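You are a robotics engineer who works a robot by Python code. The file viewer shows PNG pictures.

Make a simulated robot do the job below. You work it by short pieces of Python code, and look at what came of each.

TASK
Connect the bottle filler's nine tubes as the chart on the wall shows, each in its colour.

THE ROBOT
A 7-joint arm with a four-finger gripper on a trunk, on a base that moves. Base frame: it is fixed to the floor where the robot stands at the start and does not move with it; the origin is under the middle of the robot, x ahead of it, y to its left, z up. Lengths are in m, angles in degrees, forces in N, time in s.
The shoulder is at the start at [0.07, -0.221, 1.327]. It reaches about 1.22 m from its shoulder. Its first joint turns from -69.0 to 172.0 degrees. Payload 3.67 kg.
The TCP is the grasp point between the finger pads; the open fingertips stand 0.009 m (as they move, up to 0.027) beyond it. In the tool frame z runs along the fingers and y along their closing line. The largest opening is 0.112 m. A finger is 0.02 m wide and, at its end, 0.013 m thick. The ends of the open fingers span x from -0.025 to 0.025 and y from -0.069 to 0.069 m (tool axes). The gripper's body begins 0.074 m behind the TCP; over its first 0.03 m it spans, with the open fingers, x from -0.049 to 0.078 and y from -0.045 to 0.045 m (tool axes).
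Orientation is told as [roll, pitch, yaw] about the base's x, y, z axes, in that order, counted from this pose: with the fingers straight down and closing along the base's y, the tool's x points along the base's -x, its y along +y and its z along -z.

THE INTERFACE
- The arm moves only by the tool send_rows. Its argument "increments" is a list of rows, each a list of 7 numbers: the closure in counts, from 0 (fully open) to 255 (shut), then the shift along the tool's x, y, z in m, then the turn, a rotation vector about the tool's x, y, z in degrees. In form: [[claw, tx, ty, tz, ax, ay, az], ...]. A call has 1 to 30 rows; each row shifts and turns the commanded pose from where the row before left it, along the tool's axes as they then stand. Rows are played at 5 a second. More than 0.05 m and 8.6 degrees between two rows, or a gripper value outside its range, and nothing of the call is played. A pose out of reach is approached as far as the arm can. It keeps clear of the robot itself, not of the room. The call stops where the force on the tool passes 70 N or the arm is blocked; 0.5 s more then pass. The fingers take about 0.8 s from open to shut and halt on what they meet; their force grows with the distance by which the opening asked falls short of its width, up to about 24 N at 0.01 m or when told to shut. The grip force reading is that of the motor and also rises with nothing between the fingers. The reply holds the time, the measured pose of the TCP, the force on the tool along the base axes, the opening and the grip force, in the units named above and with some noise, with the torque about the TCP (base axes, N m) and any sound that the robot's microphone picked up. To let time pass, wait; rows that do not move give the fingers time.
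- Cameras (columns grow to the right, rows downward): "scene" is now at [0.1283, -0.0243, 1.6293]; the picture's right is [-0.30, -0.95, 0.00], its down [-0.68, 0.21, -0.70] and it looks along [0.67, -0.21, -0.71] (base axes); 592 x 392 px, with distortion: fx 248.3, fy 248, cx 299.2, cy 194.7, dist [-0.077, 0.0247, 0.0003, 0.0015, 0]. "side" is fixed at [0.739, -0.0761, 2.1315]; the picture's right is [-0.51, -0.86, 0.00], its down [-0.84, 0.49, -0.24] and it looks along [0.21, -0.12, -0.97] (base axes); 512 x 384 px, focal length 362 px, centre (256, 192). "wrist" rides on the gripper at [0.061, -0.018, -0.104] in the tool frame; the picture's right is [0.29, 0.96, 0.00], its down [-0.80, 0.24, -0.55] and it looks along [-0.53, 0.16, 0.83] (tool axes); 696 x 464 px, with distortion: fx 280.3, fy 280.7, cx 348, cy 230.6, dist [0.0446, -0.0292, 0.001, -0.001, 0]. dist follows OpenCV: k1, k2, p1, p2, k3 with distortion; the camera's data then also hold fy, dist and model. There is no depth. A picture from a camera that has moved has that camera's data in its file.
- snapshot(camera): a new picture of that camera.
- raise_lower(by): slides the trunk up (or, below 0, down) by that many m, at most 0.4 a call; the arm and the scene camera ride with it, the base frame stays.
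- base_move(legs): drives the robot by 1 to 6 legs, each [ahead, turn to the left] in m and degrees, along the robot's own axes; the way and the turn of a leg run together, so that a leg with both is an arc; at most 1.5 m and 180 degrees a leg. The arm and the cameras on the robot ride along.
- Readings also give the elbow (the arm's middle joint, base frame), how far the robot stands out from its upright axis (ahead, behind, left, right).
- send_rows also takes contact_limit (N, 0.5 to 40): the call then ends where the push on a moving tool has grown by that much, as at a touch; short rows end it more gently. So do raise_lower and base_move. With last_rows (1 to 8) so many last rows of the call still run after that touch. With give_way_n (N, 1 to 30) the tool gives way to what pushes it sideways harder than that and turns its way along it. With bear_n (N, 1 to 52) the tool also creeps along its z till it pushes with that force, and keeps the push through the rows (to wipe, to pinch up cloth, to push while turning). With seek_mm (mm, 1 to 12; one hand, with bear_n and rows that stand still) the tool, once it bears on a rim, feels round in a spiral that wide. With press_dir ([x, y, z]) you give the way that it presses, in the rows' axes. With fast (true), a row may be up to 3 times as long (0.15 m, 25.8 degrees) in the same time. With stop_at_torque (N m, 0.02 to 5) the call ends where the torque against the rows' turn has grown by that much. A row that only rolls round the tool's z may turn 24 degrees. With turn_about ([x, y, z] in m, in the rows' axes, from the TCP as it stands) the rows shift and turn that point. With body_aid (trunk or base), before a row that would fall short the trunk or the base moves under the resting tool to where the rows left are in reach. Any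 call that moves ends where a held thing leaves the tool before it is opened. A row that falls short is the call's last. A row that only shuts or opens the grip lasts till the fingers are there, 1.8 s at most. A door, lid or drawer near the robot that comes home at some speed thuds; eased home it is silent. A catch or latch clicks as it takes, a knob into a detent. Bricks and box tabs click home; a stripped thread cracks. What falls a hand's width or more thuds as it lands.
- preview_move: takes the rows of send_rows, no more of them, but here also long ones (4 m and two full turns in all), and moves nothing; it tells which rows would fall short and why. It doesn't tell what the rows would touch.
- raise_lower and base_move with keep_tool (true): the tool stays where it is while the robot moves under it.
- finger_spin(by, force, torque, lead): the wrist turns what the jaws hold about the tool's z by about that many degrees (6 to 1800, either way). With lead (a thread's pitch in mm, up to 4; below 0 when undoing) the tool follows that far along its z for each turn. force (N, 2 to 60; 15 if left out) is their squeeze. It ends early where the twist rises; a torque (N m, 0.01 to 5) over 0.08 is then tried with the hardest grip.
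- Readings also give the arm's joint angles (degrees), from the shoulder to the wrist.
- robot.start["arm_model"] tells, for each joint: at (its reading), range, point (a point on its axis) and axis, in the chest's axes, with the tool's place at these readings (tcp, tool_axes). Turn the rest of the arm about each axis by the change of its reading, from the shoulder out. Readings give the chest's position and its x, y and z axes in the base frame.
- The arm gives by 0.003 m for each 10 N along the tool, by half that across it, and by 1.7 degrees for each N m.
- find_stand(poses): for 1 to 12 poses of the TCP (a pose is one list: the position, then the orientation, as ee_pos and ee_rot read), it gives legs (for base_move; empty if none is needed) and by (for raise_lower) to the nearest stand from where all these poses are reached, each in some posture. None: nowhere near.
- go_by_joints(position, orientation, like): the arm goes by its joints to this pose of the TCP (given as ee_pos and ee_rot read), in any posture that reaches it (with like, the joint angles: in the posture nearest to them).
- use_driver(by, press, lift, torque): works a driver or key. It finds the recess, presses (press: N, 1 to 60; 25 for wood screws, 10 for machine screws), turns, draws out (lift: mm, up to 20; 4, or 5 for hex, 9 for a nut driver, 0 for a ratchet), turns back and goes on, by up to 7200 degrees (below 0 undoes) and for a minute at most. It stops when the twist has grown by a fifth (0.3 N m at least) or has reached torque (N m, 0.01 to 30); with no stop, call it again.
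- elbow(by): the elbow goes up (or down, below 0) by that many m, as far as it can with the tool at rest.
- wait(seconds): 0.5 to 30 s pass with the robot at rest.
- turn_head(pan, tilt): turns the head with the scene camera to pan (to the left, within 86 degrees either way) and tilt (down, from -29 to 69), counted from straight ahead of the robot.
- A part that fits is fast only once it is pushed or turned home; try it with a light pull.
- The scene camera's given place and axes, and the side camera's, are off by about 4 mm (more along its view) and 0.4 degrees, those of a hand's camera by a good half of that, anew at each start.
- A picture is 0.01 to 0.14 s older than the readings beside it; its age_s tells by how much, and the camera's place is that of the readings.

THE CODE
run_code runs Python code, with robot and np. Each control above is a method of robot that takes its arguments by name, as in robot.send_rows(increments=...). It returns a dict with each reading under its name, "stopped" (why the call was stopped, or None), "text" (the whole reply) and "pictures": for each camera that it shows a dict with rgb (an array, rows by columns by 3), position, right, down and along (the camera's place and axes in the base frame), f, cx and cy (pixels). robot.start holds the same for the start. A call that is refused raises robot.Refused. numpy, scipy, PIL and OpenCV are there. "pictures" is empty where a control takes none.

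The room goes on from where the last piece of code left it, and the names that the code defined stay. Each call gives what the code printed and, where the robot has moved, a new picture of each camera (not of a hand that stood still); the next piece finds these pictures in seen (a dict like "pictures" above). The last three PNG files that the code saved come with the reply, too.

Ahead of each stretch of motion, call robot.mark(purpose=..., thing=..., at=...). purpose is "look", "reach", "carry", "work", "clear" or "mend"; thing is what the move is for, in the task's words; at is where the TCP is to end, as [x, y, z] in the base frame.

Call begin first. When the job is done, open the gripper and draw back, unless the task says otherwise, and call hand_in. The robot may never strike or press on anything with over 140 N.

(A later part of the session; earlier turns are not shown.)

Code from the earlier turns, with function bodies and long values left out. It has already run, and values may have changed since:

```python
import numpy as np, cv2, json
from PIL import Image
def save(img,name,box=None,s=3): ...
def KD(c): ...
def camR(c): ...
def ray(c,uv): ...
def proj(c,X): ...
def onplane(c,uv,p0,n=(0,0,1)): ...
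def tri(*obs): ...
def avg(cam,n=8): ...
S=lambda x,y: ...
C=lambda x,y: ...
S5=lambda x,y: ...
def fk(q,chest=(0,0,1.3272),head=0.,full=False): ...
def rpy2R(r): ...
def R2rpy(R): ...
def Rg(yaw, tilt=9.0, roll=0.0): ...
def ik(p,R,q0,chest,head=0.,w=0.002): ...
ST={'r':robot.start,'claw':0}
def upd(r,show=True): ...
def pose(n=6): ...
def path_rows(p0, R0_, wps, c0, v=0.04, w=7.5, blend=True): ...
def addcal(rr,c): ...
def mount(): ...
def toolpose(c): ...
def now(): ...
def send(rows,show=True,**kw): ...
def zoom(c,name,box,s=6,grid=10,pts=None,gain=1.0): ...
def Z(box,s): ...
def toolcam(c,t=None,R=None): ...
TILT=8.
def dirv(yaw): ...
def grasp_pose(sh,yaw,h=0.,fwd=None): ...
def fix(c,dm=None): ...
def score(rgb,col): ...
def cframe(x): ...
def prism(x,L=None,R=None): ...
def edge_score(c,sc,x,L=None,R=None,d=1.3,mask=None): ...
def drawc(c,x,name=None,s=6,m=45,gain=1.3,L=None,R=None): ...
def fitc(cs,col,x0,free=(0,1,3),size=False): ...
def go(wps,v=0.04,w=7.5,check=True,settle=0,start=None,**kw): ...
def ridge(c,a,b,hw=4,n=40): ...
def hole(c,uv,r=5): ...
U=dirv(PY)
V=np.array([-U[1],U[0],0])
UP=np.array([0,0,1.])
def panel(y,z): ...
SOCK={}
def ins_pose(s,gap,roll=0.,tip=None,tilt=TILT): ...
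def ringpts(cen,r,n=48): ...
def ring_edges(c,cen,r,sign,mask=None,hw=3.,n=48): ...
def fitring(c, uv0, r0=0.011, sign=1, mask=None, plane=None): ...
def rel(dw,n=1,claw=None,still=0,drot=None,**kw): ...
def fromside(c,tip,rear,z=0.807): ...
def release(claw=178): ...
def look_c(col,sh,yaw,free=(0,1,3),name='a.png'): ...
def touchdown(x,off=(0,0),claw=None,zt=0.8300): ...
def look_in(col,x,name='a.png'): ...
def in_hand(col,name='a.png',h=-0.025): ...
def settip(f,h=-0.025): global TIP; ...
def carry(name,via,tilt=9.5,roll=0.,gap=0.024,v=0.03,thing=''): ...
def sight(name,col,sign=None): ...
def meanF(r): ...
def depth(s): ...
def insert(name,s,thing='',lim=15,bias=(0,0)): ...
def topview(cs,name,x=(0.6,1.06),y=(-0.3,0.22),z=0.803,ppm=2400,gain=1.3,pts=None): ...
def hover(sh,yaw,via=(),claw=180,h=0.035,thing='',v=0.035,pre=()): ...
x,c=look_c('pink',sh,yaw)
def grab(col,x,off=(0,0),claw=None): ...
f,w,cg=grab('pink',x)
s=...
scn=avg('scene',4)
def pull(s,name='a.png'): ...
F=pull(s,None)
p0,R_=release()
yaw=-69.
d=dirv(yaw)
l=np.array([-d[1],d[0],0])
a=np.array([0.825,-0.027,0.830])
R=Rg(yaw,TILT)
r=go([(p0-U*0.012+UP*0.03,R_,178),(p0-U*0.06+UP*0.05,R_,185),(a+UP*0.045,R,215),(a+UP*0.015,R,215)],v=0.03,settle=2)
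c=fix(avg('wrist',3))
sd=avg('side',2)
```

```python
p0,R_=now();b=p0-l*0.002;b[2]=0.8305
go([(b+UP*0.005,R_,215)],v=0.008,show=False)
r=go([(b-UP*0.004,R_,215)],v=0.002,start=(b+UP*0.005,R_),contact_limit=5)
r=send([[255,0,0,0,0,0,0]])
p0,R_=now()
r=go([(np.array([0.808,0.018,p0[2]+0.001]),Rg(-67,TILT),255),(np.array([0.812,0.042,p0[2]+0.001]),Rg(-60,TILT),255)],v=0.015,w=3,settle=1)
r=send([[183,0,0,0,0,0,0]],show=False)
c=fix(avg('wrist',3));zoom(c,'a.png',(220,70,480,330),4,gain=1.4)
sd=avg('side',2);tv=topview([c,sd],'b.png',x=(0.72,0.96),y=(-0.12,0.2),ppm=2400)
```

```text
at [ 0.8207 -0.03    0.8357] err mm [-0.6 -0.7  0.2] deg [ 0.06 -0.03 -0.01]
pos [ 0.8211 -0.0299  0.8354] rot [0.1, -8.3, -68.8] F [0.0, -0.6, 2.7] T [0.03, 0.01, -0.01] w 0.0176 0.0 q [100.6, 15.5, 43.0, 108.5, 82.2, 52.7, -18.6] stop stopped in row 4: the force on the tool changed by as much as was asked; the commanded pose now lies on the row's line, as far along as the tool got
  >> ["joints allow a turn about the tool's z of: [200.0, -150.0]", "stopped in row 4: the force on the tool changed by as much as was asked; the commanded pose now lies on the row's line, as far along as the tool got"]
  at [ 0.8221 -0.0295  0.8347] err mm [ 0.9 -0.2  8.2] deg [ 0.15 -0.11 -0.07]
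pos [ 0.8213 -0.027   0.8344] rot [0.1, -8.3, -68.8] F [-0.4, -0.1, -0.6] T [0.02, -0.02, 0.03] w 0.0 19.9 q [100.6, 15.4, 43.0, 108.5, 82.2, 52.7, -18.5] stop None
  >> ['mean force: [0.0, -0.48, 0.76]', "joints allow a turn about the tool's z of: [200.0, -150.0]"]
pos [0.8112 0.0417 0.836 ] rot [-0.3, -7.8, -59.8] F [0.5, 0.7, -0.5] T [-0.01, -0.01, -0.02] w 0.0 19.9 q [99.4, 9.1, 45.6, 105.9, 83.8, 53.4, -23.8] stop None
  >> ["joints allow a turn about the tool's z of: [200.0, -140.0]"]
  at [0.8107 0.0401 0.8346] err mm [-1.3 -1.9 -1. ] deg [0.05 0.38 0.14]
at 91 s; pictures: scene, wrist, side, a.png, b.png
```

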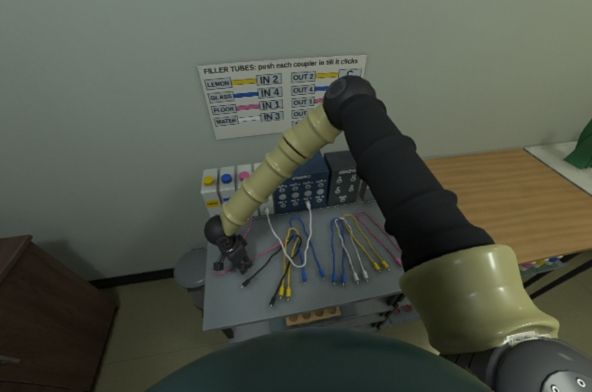

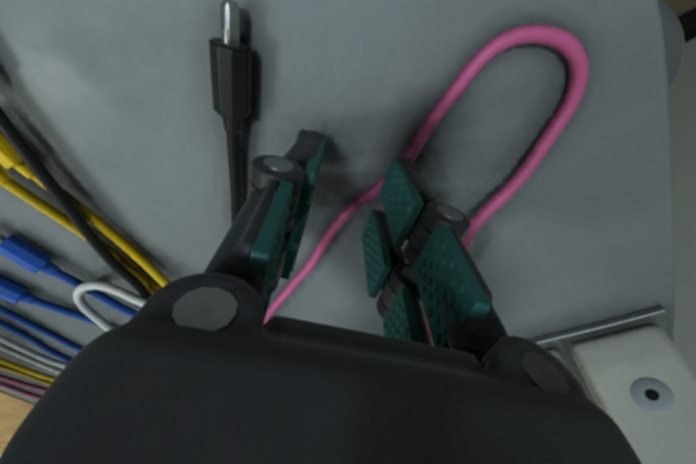

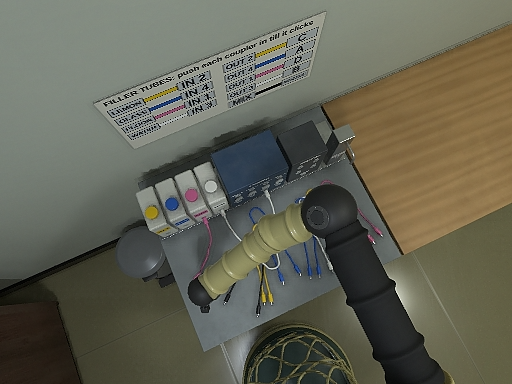

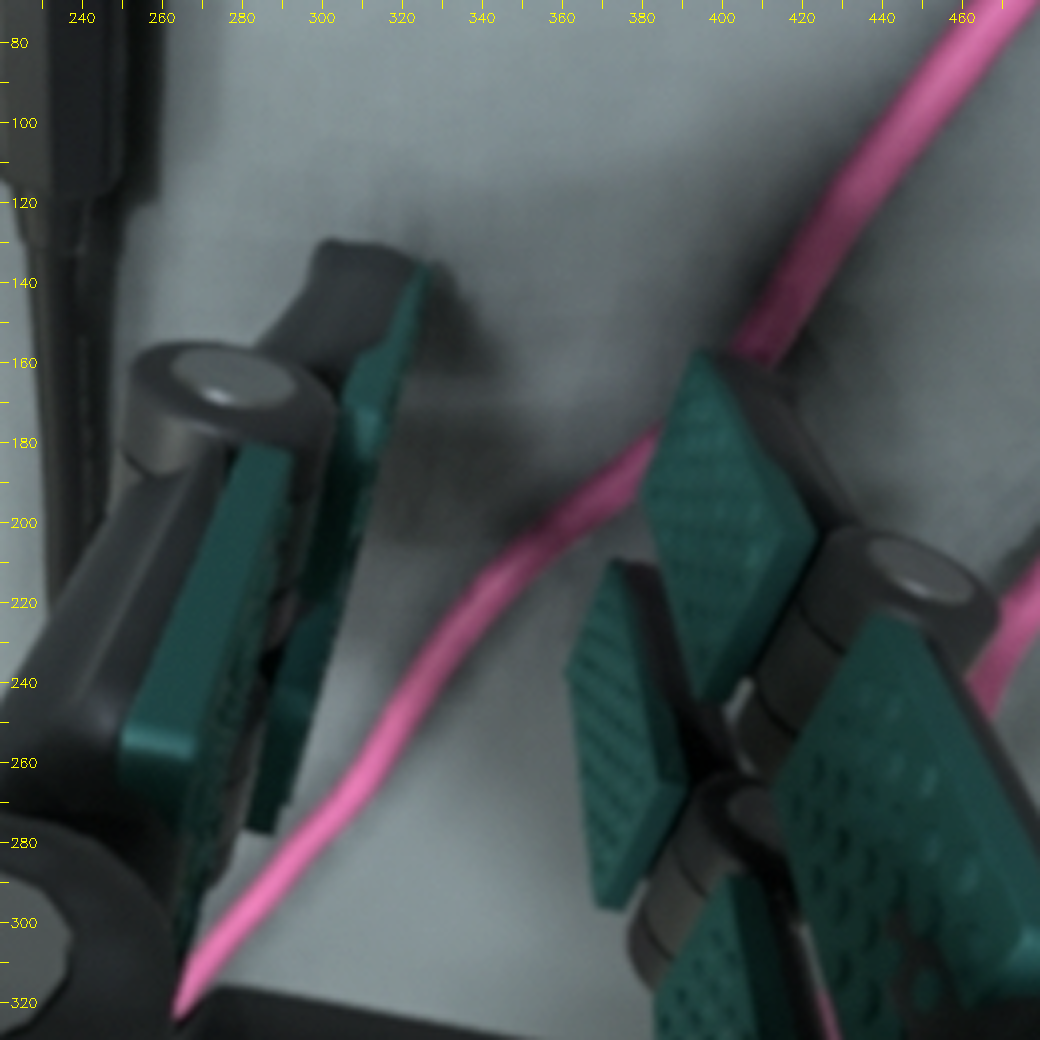

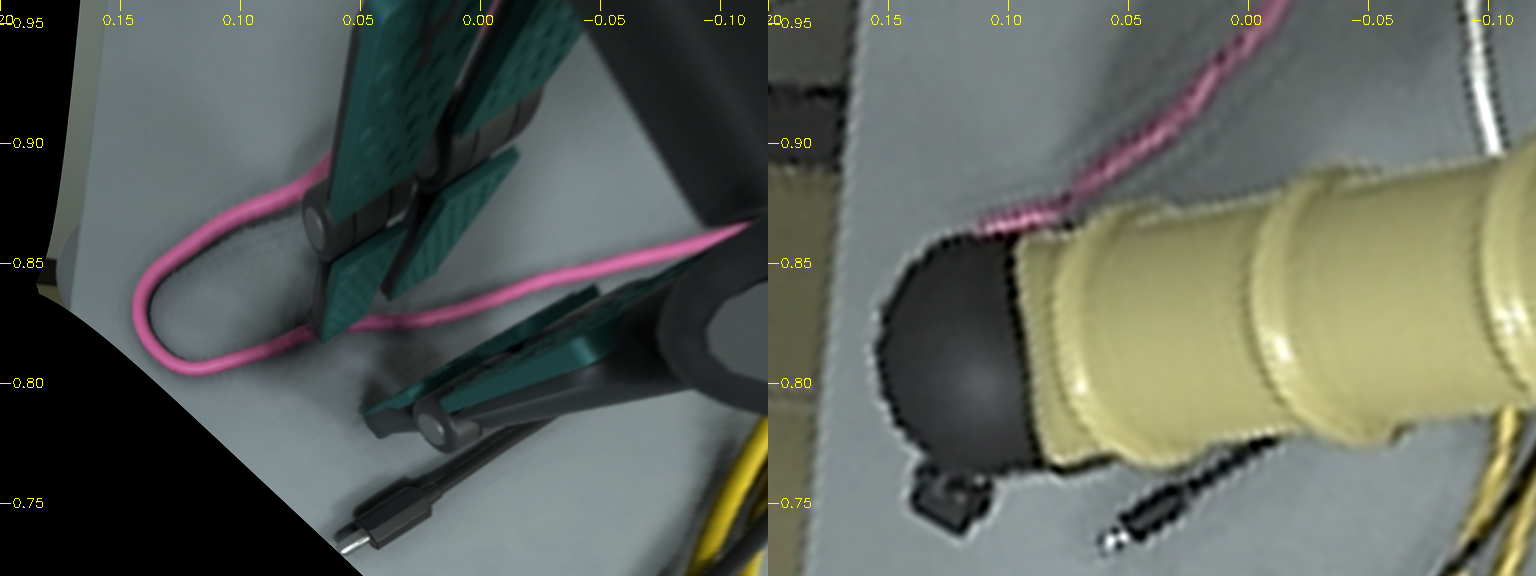

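```python
p0,R_=now();yaw=-75.;d=dirv(yaw);l=np.array([-d[1],d[0],0]);R=Rg(yaw,TILT)
a=np.array([0.8385,-0.018,0.8305])
go([(p0+UP*0.014,R_,183),(a+UP*0.018,R,183),(a+UP*0.010,R,183)],v=0.02,settle=2)
def footprint(c,p,R,w,name='a.png',box=(220,70,480,300)):
    foot=[p+R@np.array([x_,y_,0.027]) for x_ in(-.025,-.005,.005,.025) for y_ in(-w/2-.013,-w/2,w/2,w/2+.013)]
    zoom(c,name,box,4,pts=proj(c,foot),gain=1.4)
c=fix(avg('wrist',3));p0,R_=now();footprint(c,np.r_[p0[:2],0.8305],R_,0.031)
```

```text
pos [ 0.8383 -0.0178  0.8383] rot [0.2, -7.8, -75.0] F [0.1, -0.9, -0.2] T [0.02, 0.0, -0.01] w 0.0319 0.1 q [100.3, 14.6, 44.1, 105.5, 85.8, 53.3, -15.9] stop None
  >> ['mean force: [0.13, 0.05, -0.41]', "joints allow a turn about the tool's z of: [190.0, -150.0]"]
  at [ 0.8394 -0.0175  0.839 ] err mm [ 0.9  0.5 -1.5] deg [ 0.13 -0.15 -0.07]
at 92 s; pictures: scene, wrist, side, a.png
```

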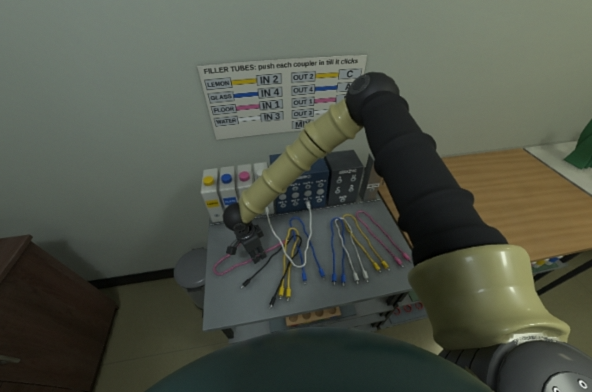

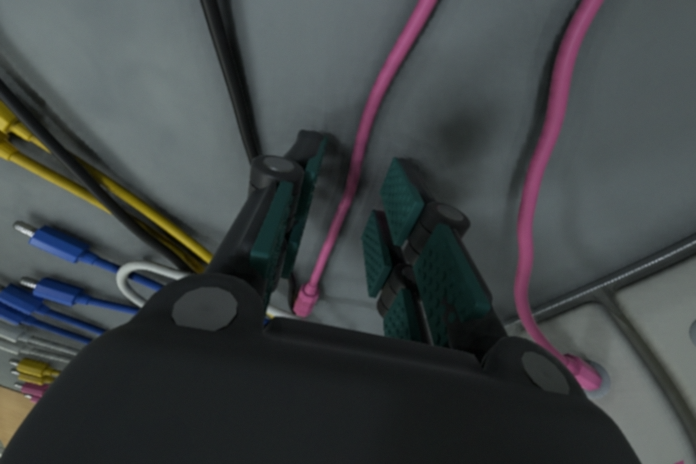

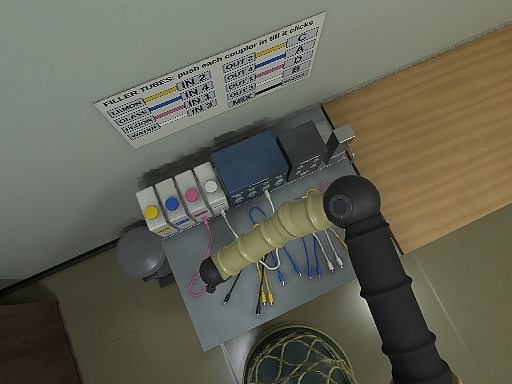

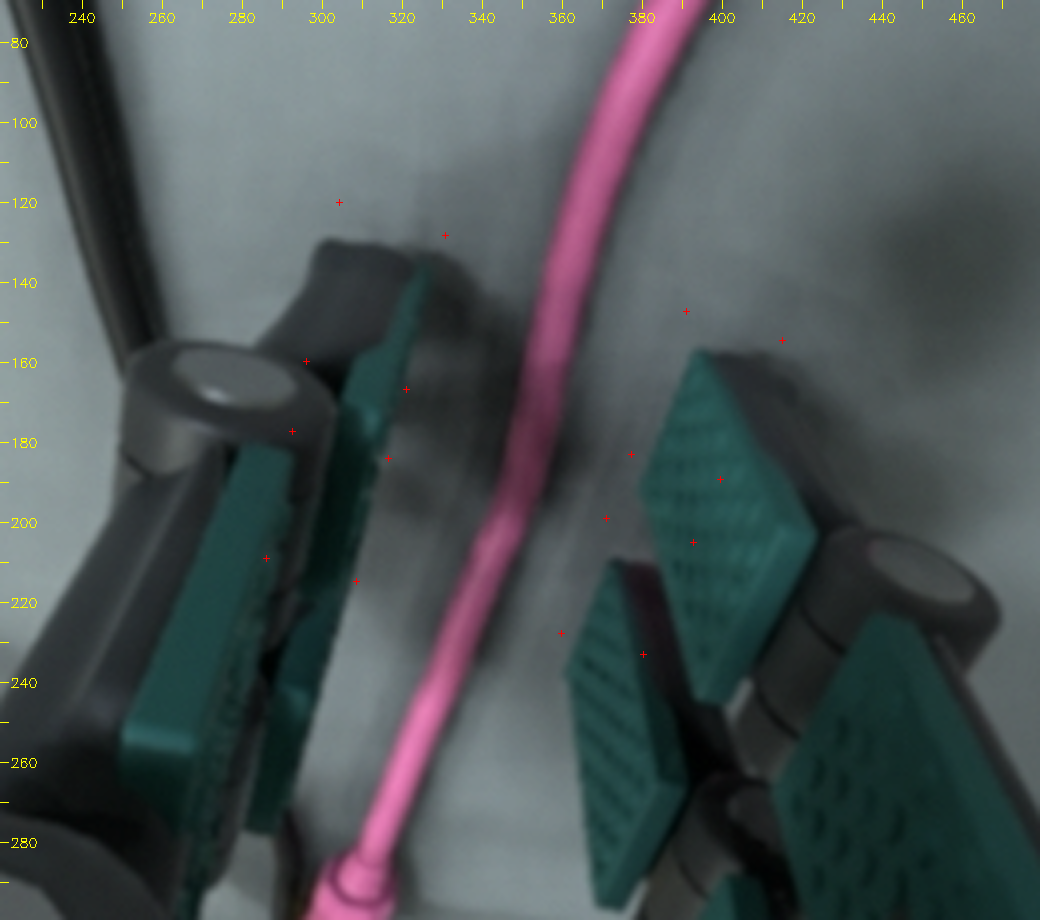

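```python
def pinch():
    p0,R_=now();b=p0.copy();b[2]=0.8265
    r=go([(b,R_,ST['claw'])],v=0.002,contact_limit=5)
    assert now()[0][2]<0.8328,'stopped high'
    r=send([[255,0,0,0,0,0,0]])
    assert r['width']>0.003,'empty'
pinch()
p0,R_=now()
r=go([(np.array([0.820,0.030,p0[2]+0.001]),Rg(-72,TILT),255),(np.array([0.816,0.056,p0[2]+0.001]),Rg(-66,TILT),255)],v=0.015,w=3,settle=1)
r=send([[183,0,0,0,0,0,0]],show=False)
c=fix(avg('wrist',3));zoom(c,'a.png',(220,70,480,330),4,gain=1.4)
sd=avg('side',2);tv=topview([c,sd],'b.png',x=(0.72,0.96),y=(-0.12,0.2),ppm=2400)
```

```text
pos [ 0.8383 -0.0177  0.8309] rot [0.2, -7.8, -75.0] F [0.9, -0.8, 1.1] T [0.01, 0.02, -0.04] w 0.0319 0.0 q [99.6, 14.3, 43.8, 104.9, 85.3, 52.9, -15.8] stop stopped in row 8: the force on the tool changed by as much as was asked; the commanded pose now lies on the row's line, as far along as the tool got
  >> ["joints allow a turn about the tool's z of: [190.0, -150.0]", "stopped in row 8: the force on the tool changed by as much as was asked; the commanded pose now lies on the row's line, as far along as the tool got"]
  at [ 0.8394 -0.0191  0.8297] err mm [-0.1 -1.6  3.2] deg [ 0.11  0.04 -0.01]
pos [ 0.8379 -0.0189  0.8309] rot [0.2, -7.7, -75.0] F [-0.7, 0.1, 1.9] T [0.06, 0.03, -0.01] w 0.0053 23.2 q [99.6, 14.4, 43.8, 105.1, 85.3, 52.8, -15.7] stop None
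  >> ['mean force: [0.23, 0.05, 1.67]', "joints allow a turn about the tool's z of: [190.0, -150.0]"]
pos [0.8154 0.0564 0.8324] rot [-0.1, -7.9, -65.9] F [0.6, -0.6, 1.3] T [0.03, 0.01, -0.05] w 0.0053 24.1 q [98.7, 7.4, 46.1, 103.8, 85.4, 54.0, -18.7] stop None
  >> ["joints allow a turn about the tool's z of: [190.0, -150.0]"]
  at [0.815  0.0569 0.8309] err mm [-1.   0.9  1.5] deg [0.05 0.02 0.01]
at 98 s; pictures: scene, wrist, side, a.png, b.png
```

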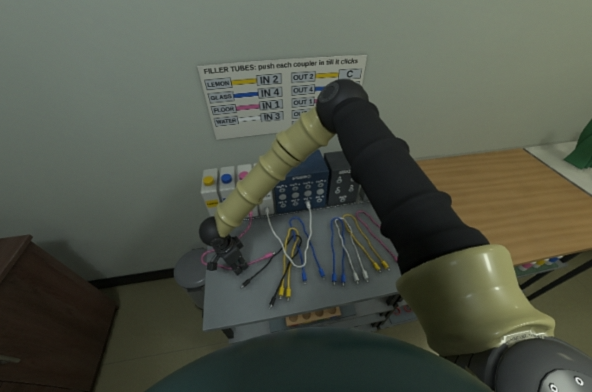

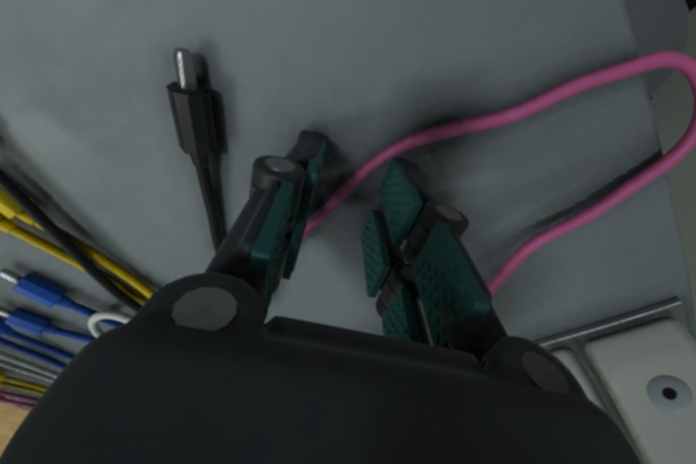

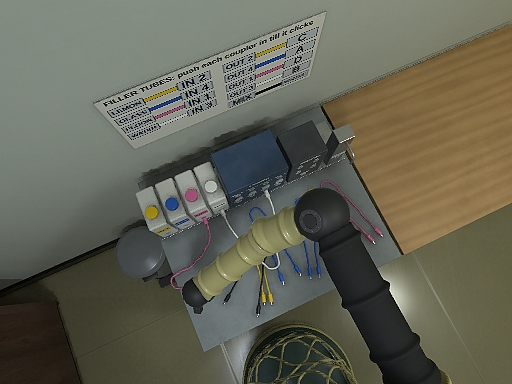

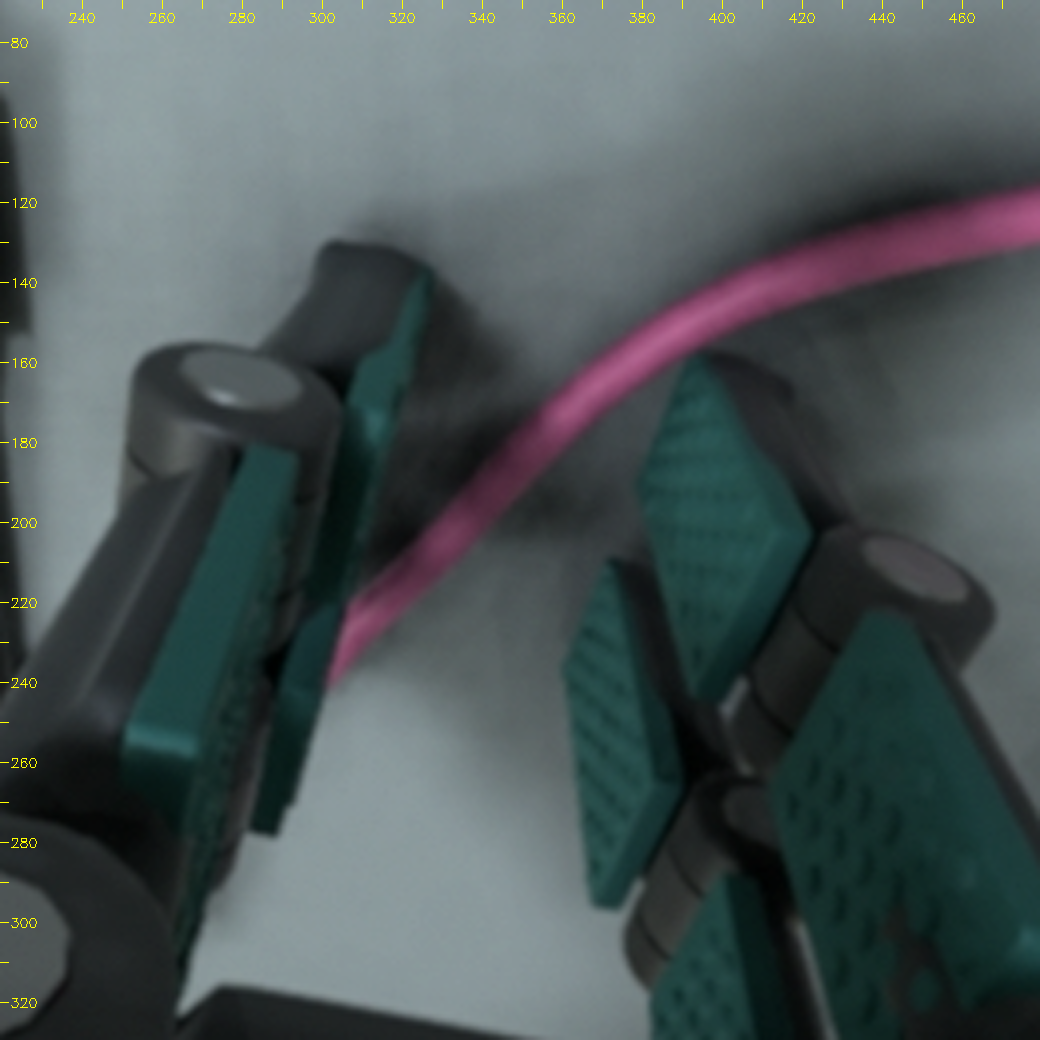

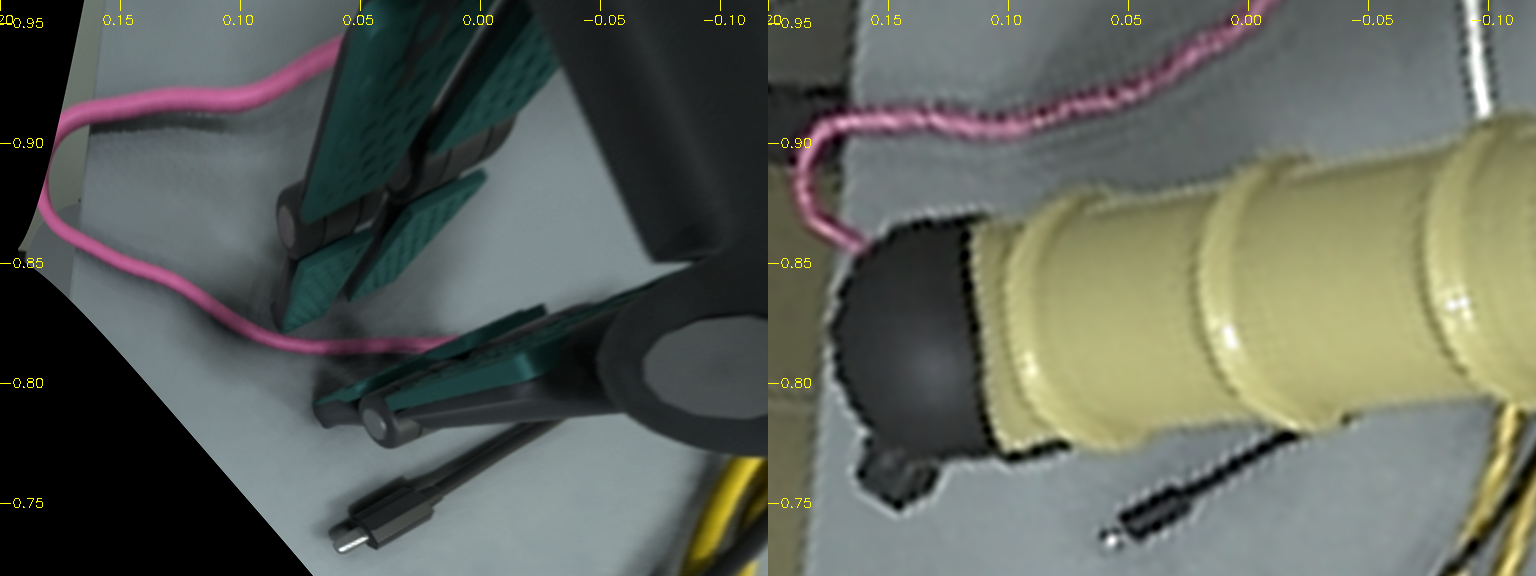

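```python
scn=avg('scene',6);tv=topview([scn],'b.png',x=(0.68,0.96),y=(-0.2,0.2),ppm=2400,gain=1.6)
```

```text
at 98 s; pictures: b.png
```

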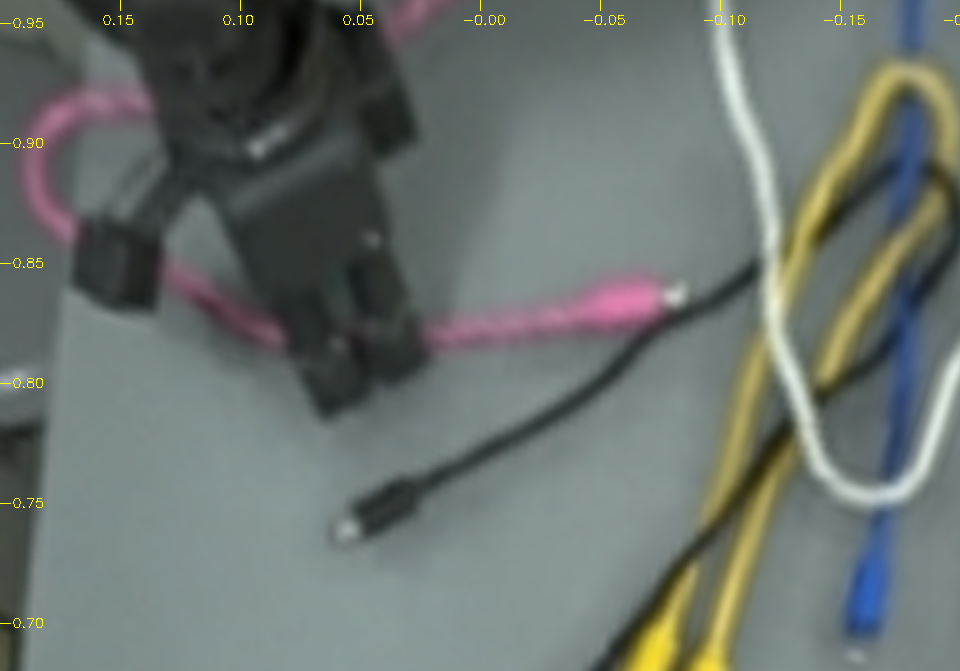

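```python
p0,R_=now();sh,yaw=np.array([0.831,-0.072,0.807]),-82.
hover(sh,yaw,pre=[(p0+UP*0.022,R_,183)],thing='pink',v=0.025,claw=183)
x,c=look_c('pink',sh,yaw)
```

```text
pos [ 0.8256 -0.0329  0.8686] rot [-0.1, -8.3, -82.1] F [0.3, 0.1, -0.5] T [-0.02, -0.01, -0.02] w 0.0312 0.0 q [103.2, 16.4, 44.1, 108.8, 87.9, 54.6, -9.8] stop None
  >> ['mean force: [0.17, -0.39, 0.15]', "joints allow a turn about the tool's z of: [180.0, -160.0]"]
  at [ 0.8267 -0.033   0.8681] err mm [1.2 0.4 2.9] deg [-0.41  0.04 -0.07]
fit [  0.8288  -0.0746   0.8062 -84.6307   0.       0.    ] 0.488 free [  0.8282  -0.071    0.8114 -83.6651   0.      -6.629 ] 0.538
at 100 s; pictures: scene, wrist, side, a.png
```

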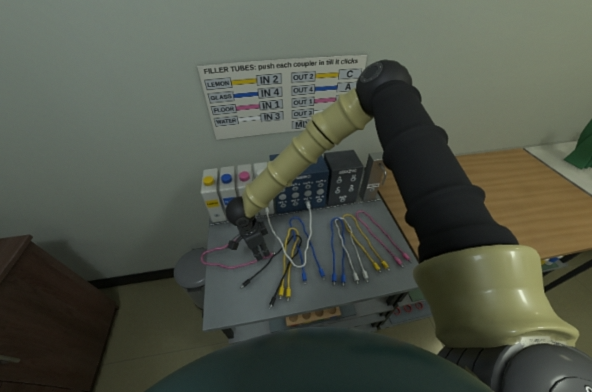

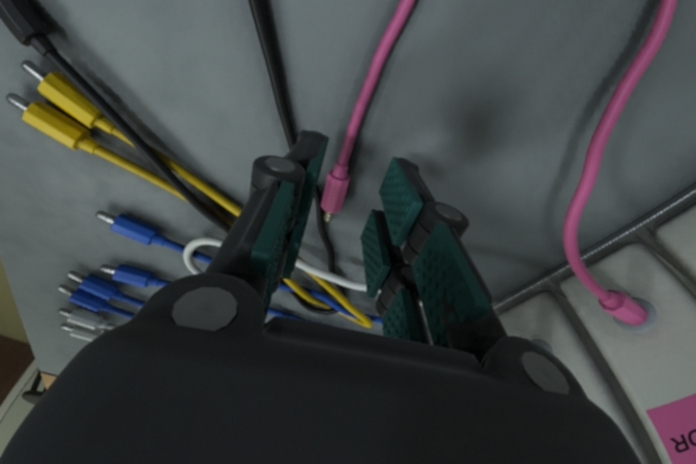

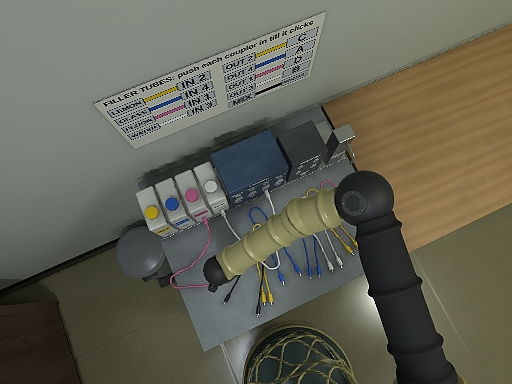

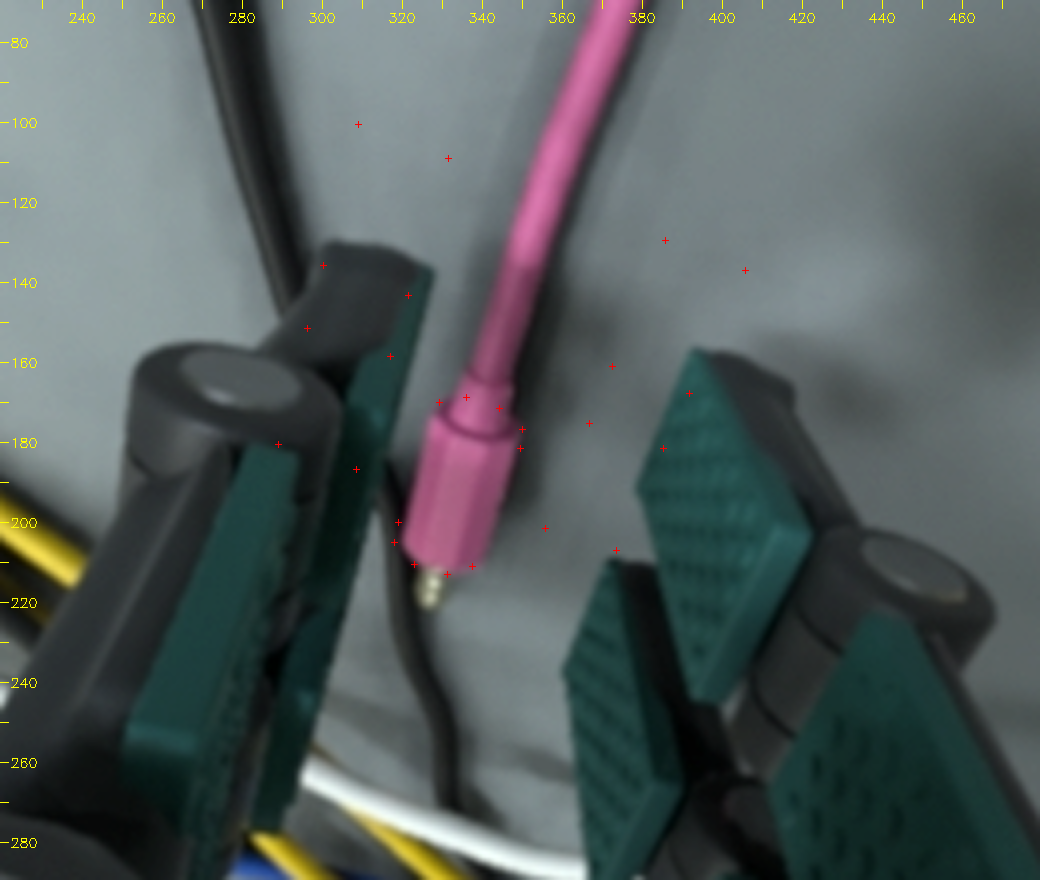

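```python
x[:2]=[0.8285,-0.073];x[3]=-84
touchdown(x,(0,0.005))
x=look_in('pink',x)
```

```text
at [ 0.8301 -0.0337  0.8346] err mm [ 0.7  0.  -2.4] deg [-0.13  0.1   0.06]
pos [ 0.8305 -0.0344  0.8322] rot [-0.1, -8.0, -83.8] F [0.4, -0.1, 0.3] T [-0.03, -0.04, 0.04] w 0.0312 0.0 q [100.1, 15.6, 43.0, 106.2, 86.2, 52.8, -8.0] stop stopped in row 6: the force on the tool changed by as much as was asked; the commanded pose now lies on the row's line, as far along as the tool got
  >> ["joints allow a turn about the tool's z of: [180.0, -160.0]", "stopped in row 6: the force on the tool changed by as much as was asked; the commanded pose now lies on the row's line, as far along as the tool got"]
  at [ 0.8287 -0.0344  0.8304] err mm [-0.7 -0.7  5.4] deg [0.03 0.03 0.14]
in hand: fwd,left,up [ 58.    9.9 -24.5] dyaw -9.6 0.51
at 103 s; pictures: scene, wrist, side, a.png
```

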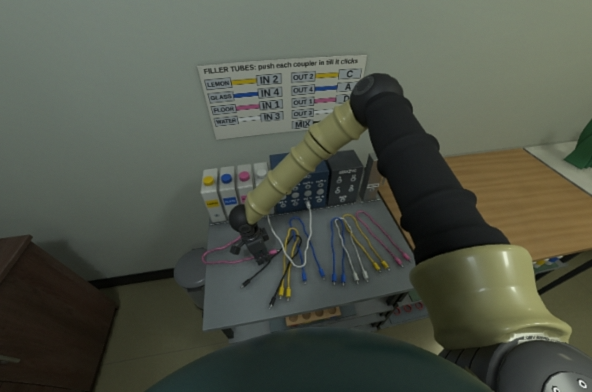

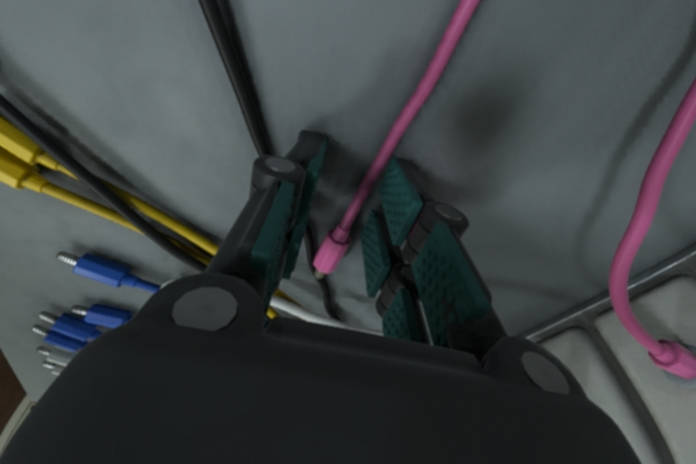

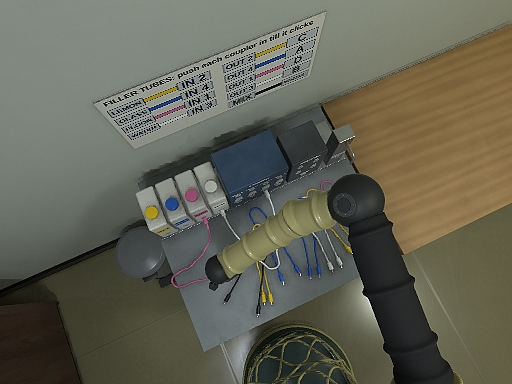

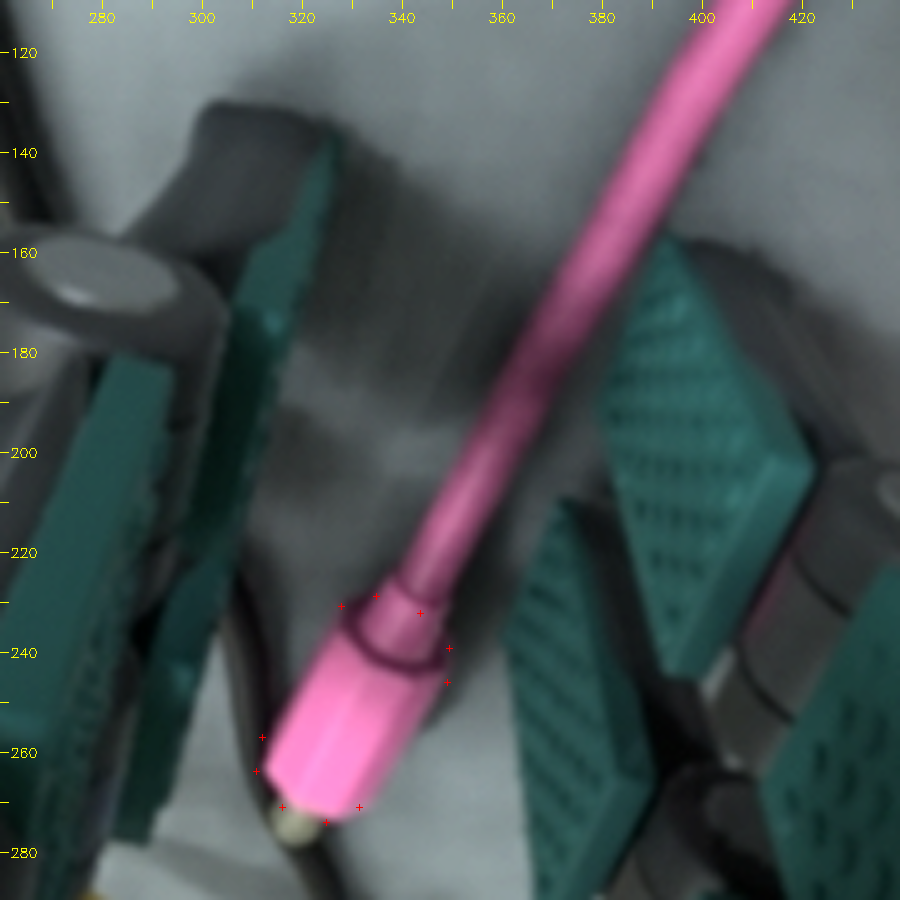

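```python
p0,R_=now();p,R=grasp_pose(x,x[3],fwd=0.038);d=dirv(x[3]);l=np.array([-d[1],d[0],0]);p=p+l*0.004;p[2]=p0[2]
go([((p0+p)/2+UP*0.004,R,183),(p+UP*0.003,R,183)],v=0.008,w=4,show=False)
go([(p-UP*0.004,R,183)],v=0.0015,start=(p+UP*0.003,R),contact_limit=5)
x=look_in('pink',x)
```

```text
at [ 0.8409 -0.0554  0.8333] err mm [-0.5 -0.3 -0.1] deg [-0.01 -0.22 -0.16]
pos [ 0.8422 -0.0543  0.8325] rot [0.0, -8.0, -93.5] F [-0.3, -1.3, 1.5] T [-0.05, 0.05, 0.01] w 0.0312 0.3 q [100.1, 17.5, 42.8, 104.9, 88.1, 53.1, -2.5] stop stopped in row 5: the force on the tool changed by as much as was asked; the commanded pose now lies on the row's line, as far along as the tool got
  >> ["joints allow a turn about the tool's z of: [170.0, -170.0]", "stopped in row 5: the force on the tool changed by as much as was asked; the commanded pose now lies on the row's line, as far along as the tool got"]
  at [ 0.842  -0.0557  0.83  ] err mm [ 0.6 -0.5  3.6] deg [-0.04 -0.19 -0.26]
in hand: fwd,left,up [ 38.   -3.2 -24.5] dyaw -1.3 0.47
at 105 s; pictures: scene, wrist, side, a.png
```

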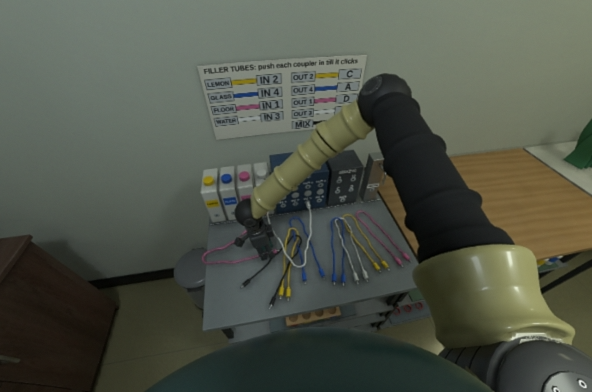

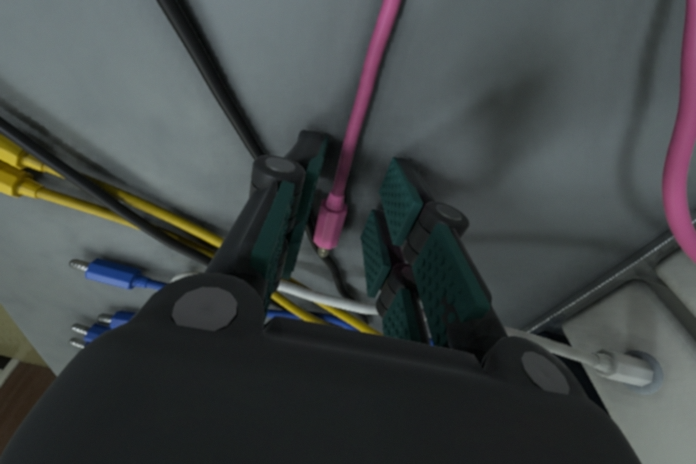

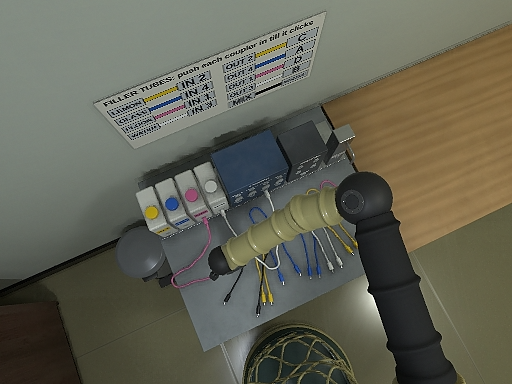

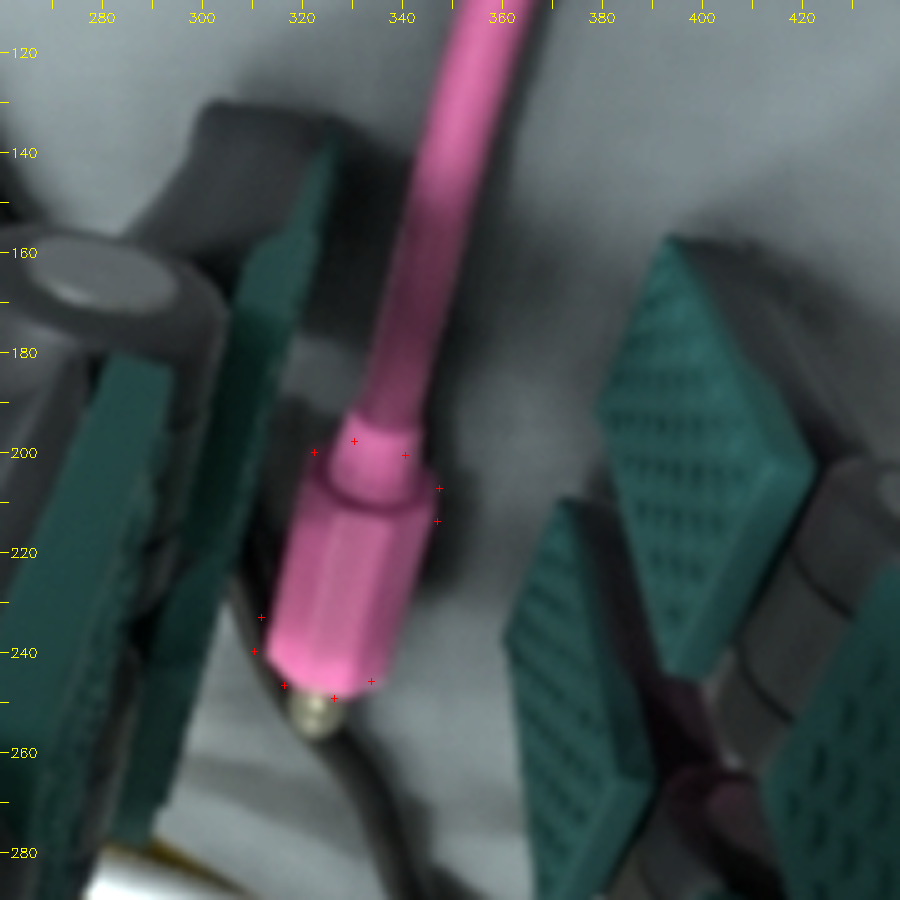

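```python
r=send([[255,0,0,0,0,0,0],[255,0,0,0,0,0,0]])
f,cg2=in_hand('pink','g.png');settip(f)
Image.fromarray(np.hstack([zoom(k,None,(300,180,370,270),10,gain=1.9) for k in (cg,cg2)])).save('b.png')
```

```text
pos [ 0.8424 -0.0545  0.8326] rot [0.0, -8.0, -93.5] F [0.5, 0.3, 0.6] T [-0.02, 0.02, 0.03] w 0.0142 23.7 q [100.1, 17.6, 42.8, 104.9, 88.1, 53.1, -2.5] stop None
  >> ['mean force: [-0.32, -0.12, 1.27]', "joints allow a turn about the tool's z of: [170.0, -170.0]"]
shoulder fwd mm 39.0
at 106 s; pictures: scene, wrist, side, g.png, b.png
```

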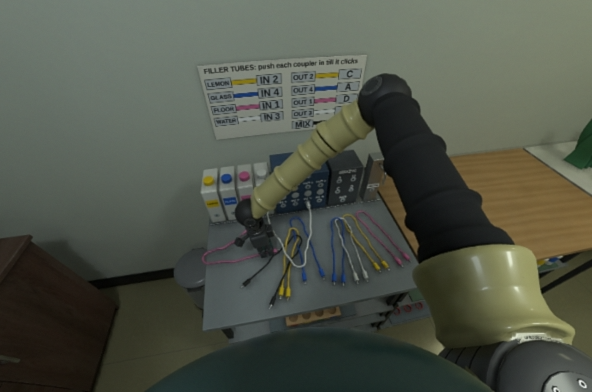

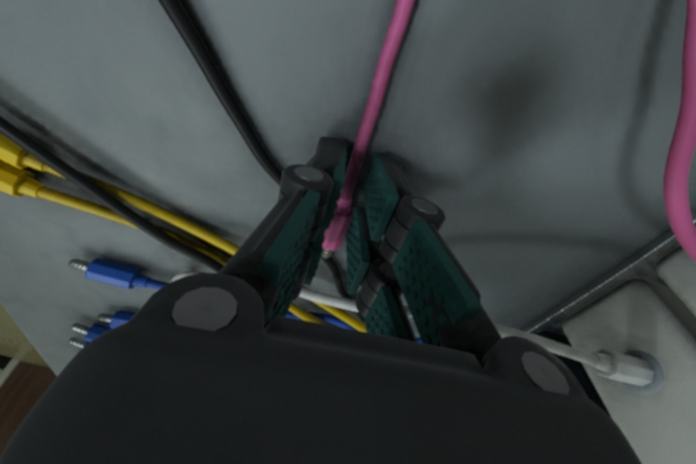

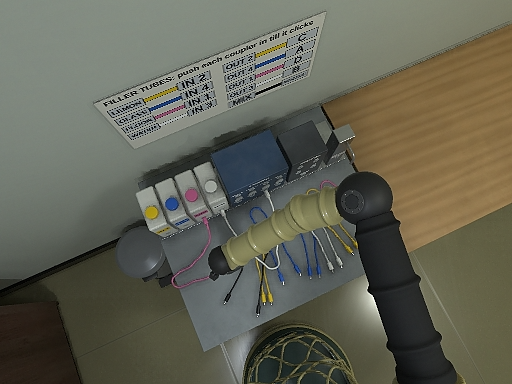

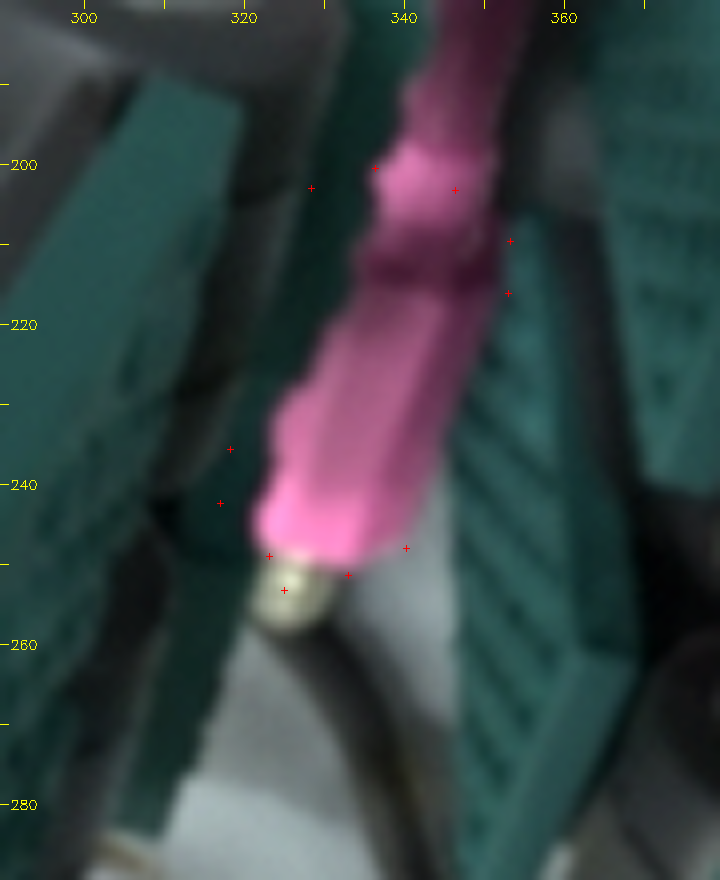

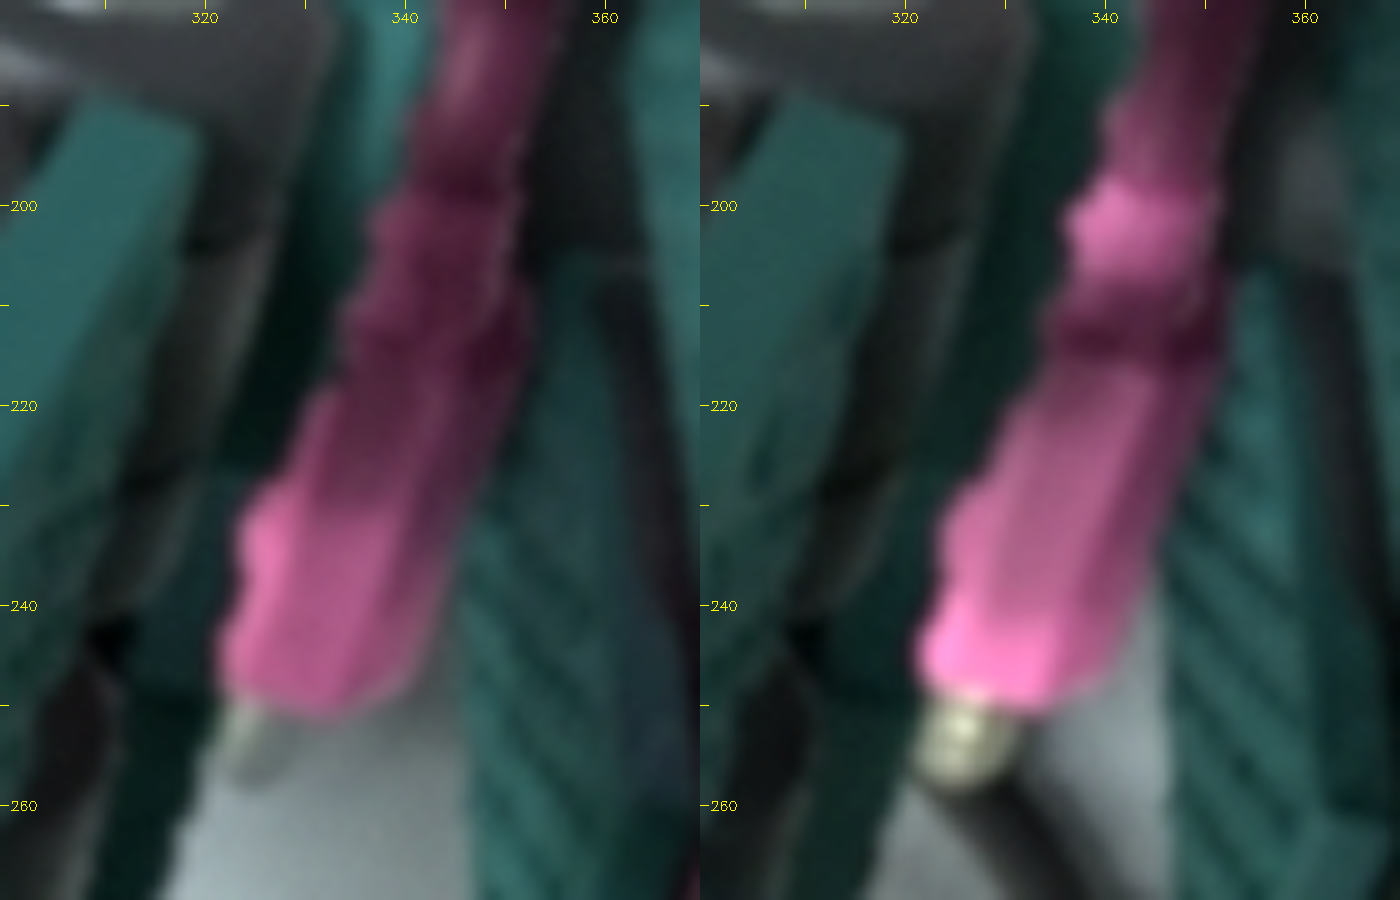

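```python
def carry(name,via,tilt=9.5,roll=0.,gap=0.024,v=0.03,thing='',lift=(0,0,0.04)):
    s=SOCK[name];p,R=ins_pose(s,gap,roll,tilt=tilt)
    robot.mark(purpose='carry',thing=thing+' tube coupler to '+name,at=[float(a) for a in ins_pose(s,-0.013,roll,tilt=tilt)[0]])
    p0,R_=now()
    wps=[(p0+np.array(lift),R_,255)]+[(np.array(a,float),R if y is None else Rg(y,TILT),255) for a,y in via]+[(p-U*0.012+UP*0.012,R,255),(p,R,255)]
    return go(wps,v=v,settle=2)
carry('IN1',[([0.855,-0.06,0.915],-70),([0.89,-0.13,0.92],-25)],thing='pink',lift=(0,0.015,0.04));s=sight('IN1','pink')
```

```text
pos [ 0.9378 -0.1563  0.877 ] rot [-0.2, -9.4, -6.2] F [0.4, -0.1, -0.8] T [0.04, 0.0, -0.01] w 0.0142 24.1 q [106.2, 28.6, 38.9, 103.8, 83.2, 43.3, -98.5] stop None
  >> ['mean force: [0.41, -0.03, -0.18]', "joints allow a turn about the tool's z of: [280.0, -70.0]"]
  at [ 0.9381 -0.156   0.8765] err mm [ 1.7  3.5 -0.6] deg [-0.08  0.06  0.34]
shoulder fwd mm 37.8
IN1 seen [ 1.0127 -0.1668  0.8537] r 11.44 25 vs stored [1.7 0.2] tip-socket [-22.7   2.2  -0.9]
at 110 s; pictures: scene, wrist, side, a.png
```

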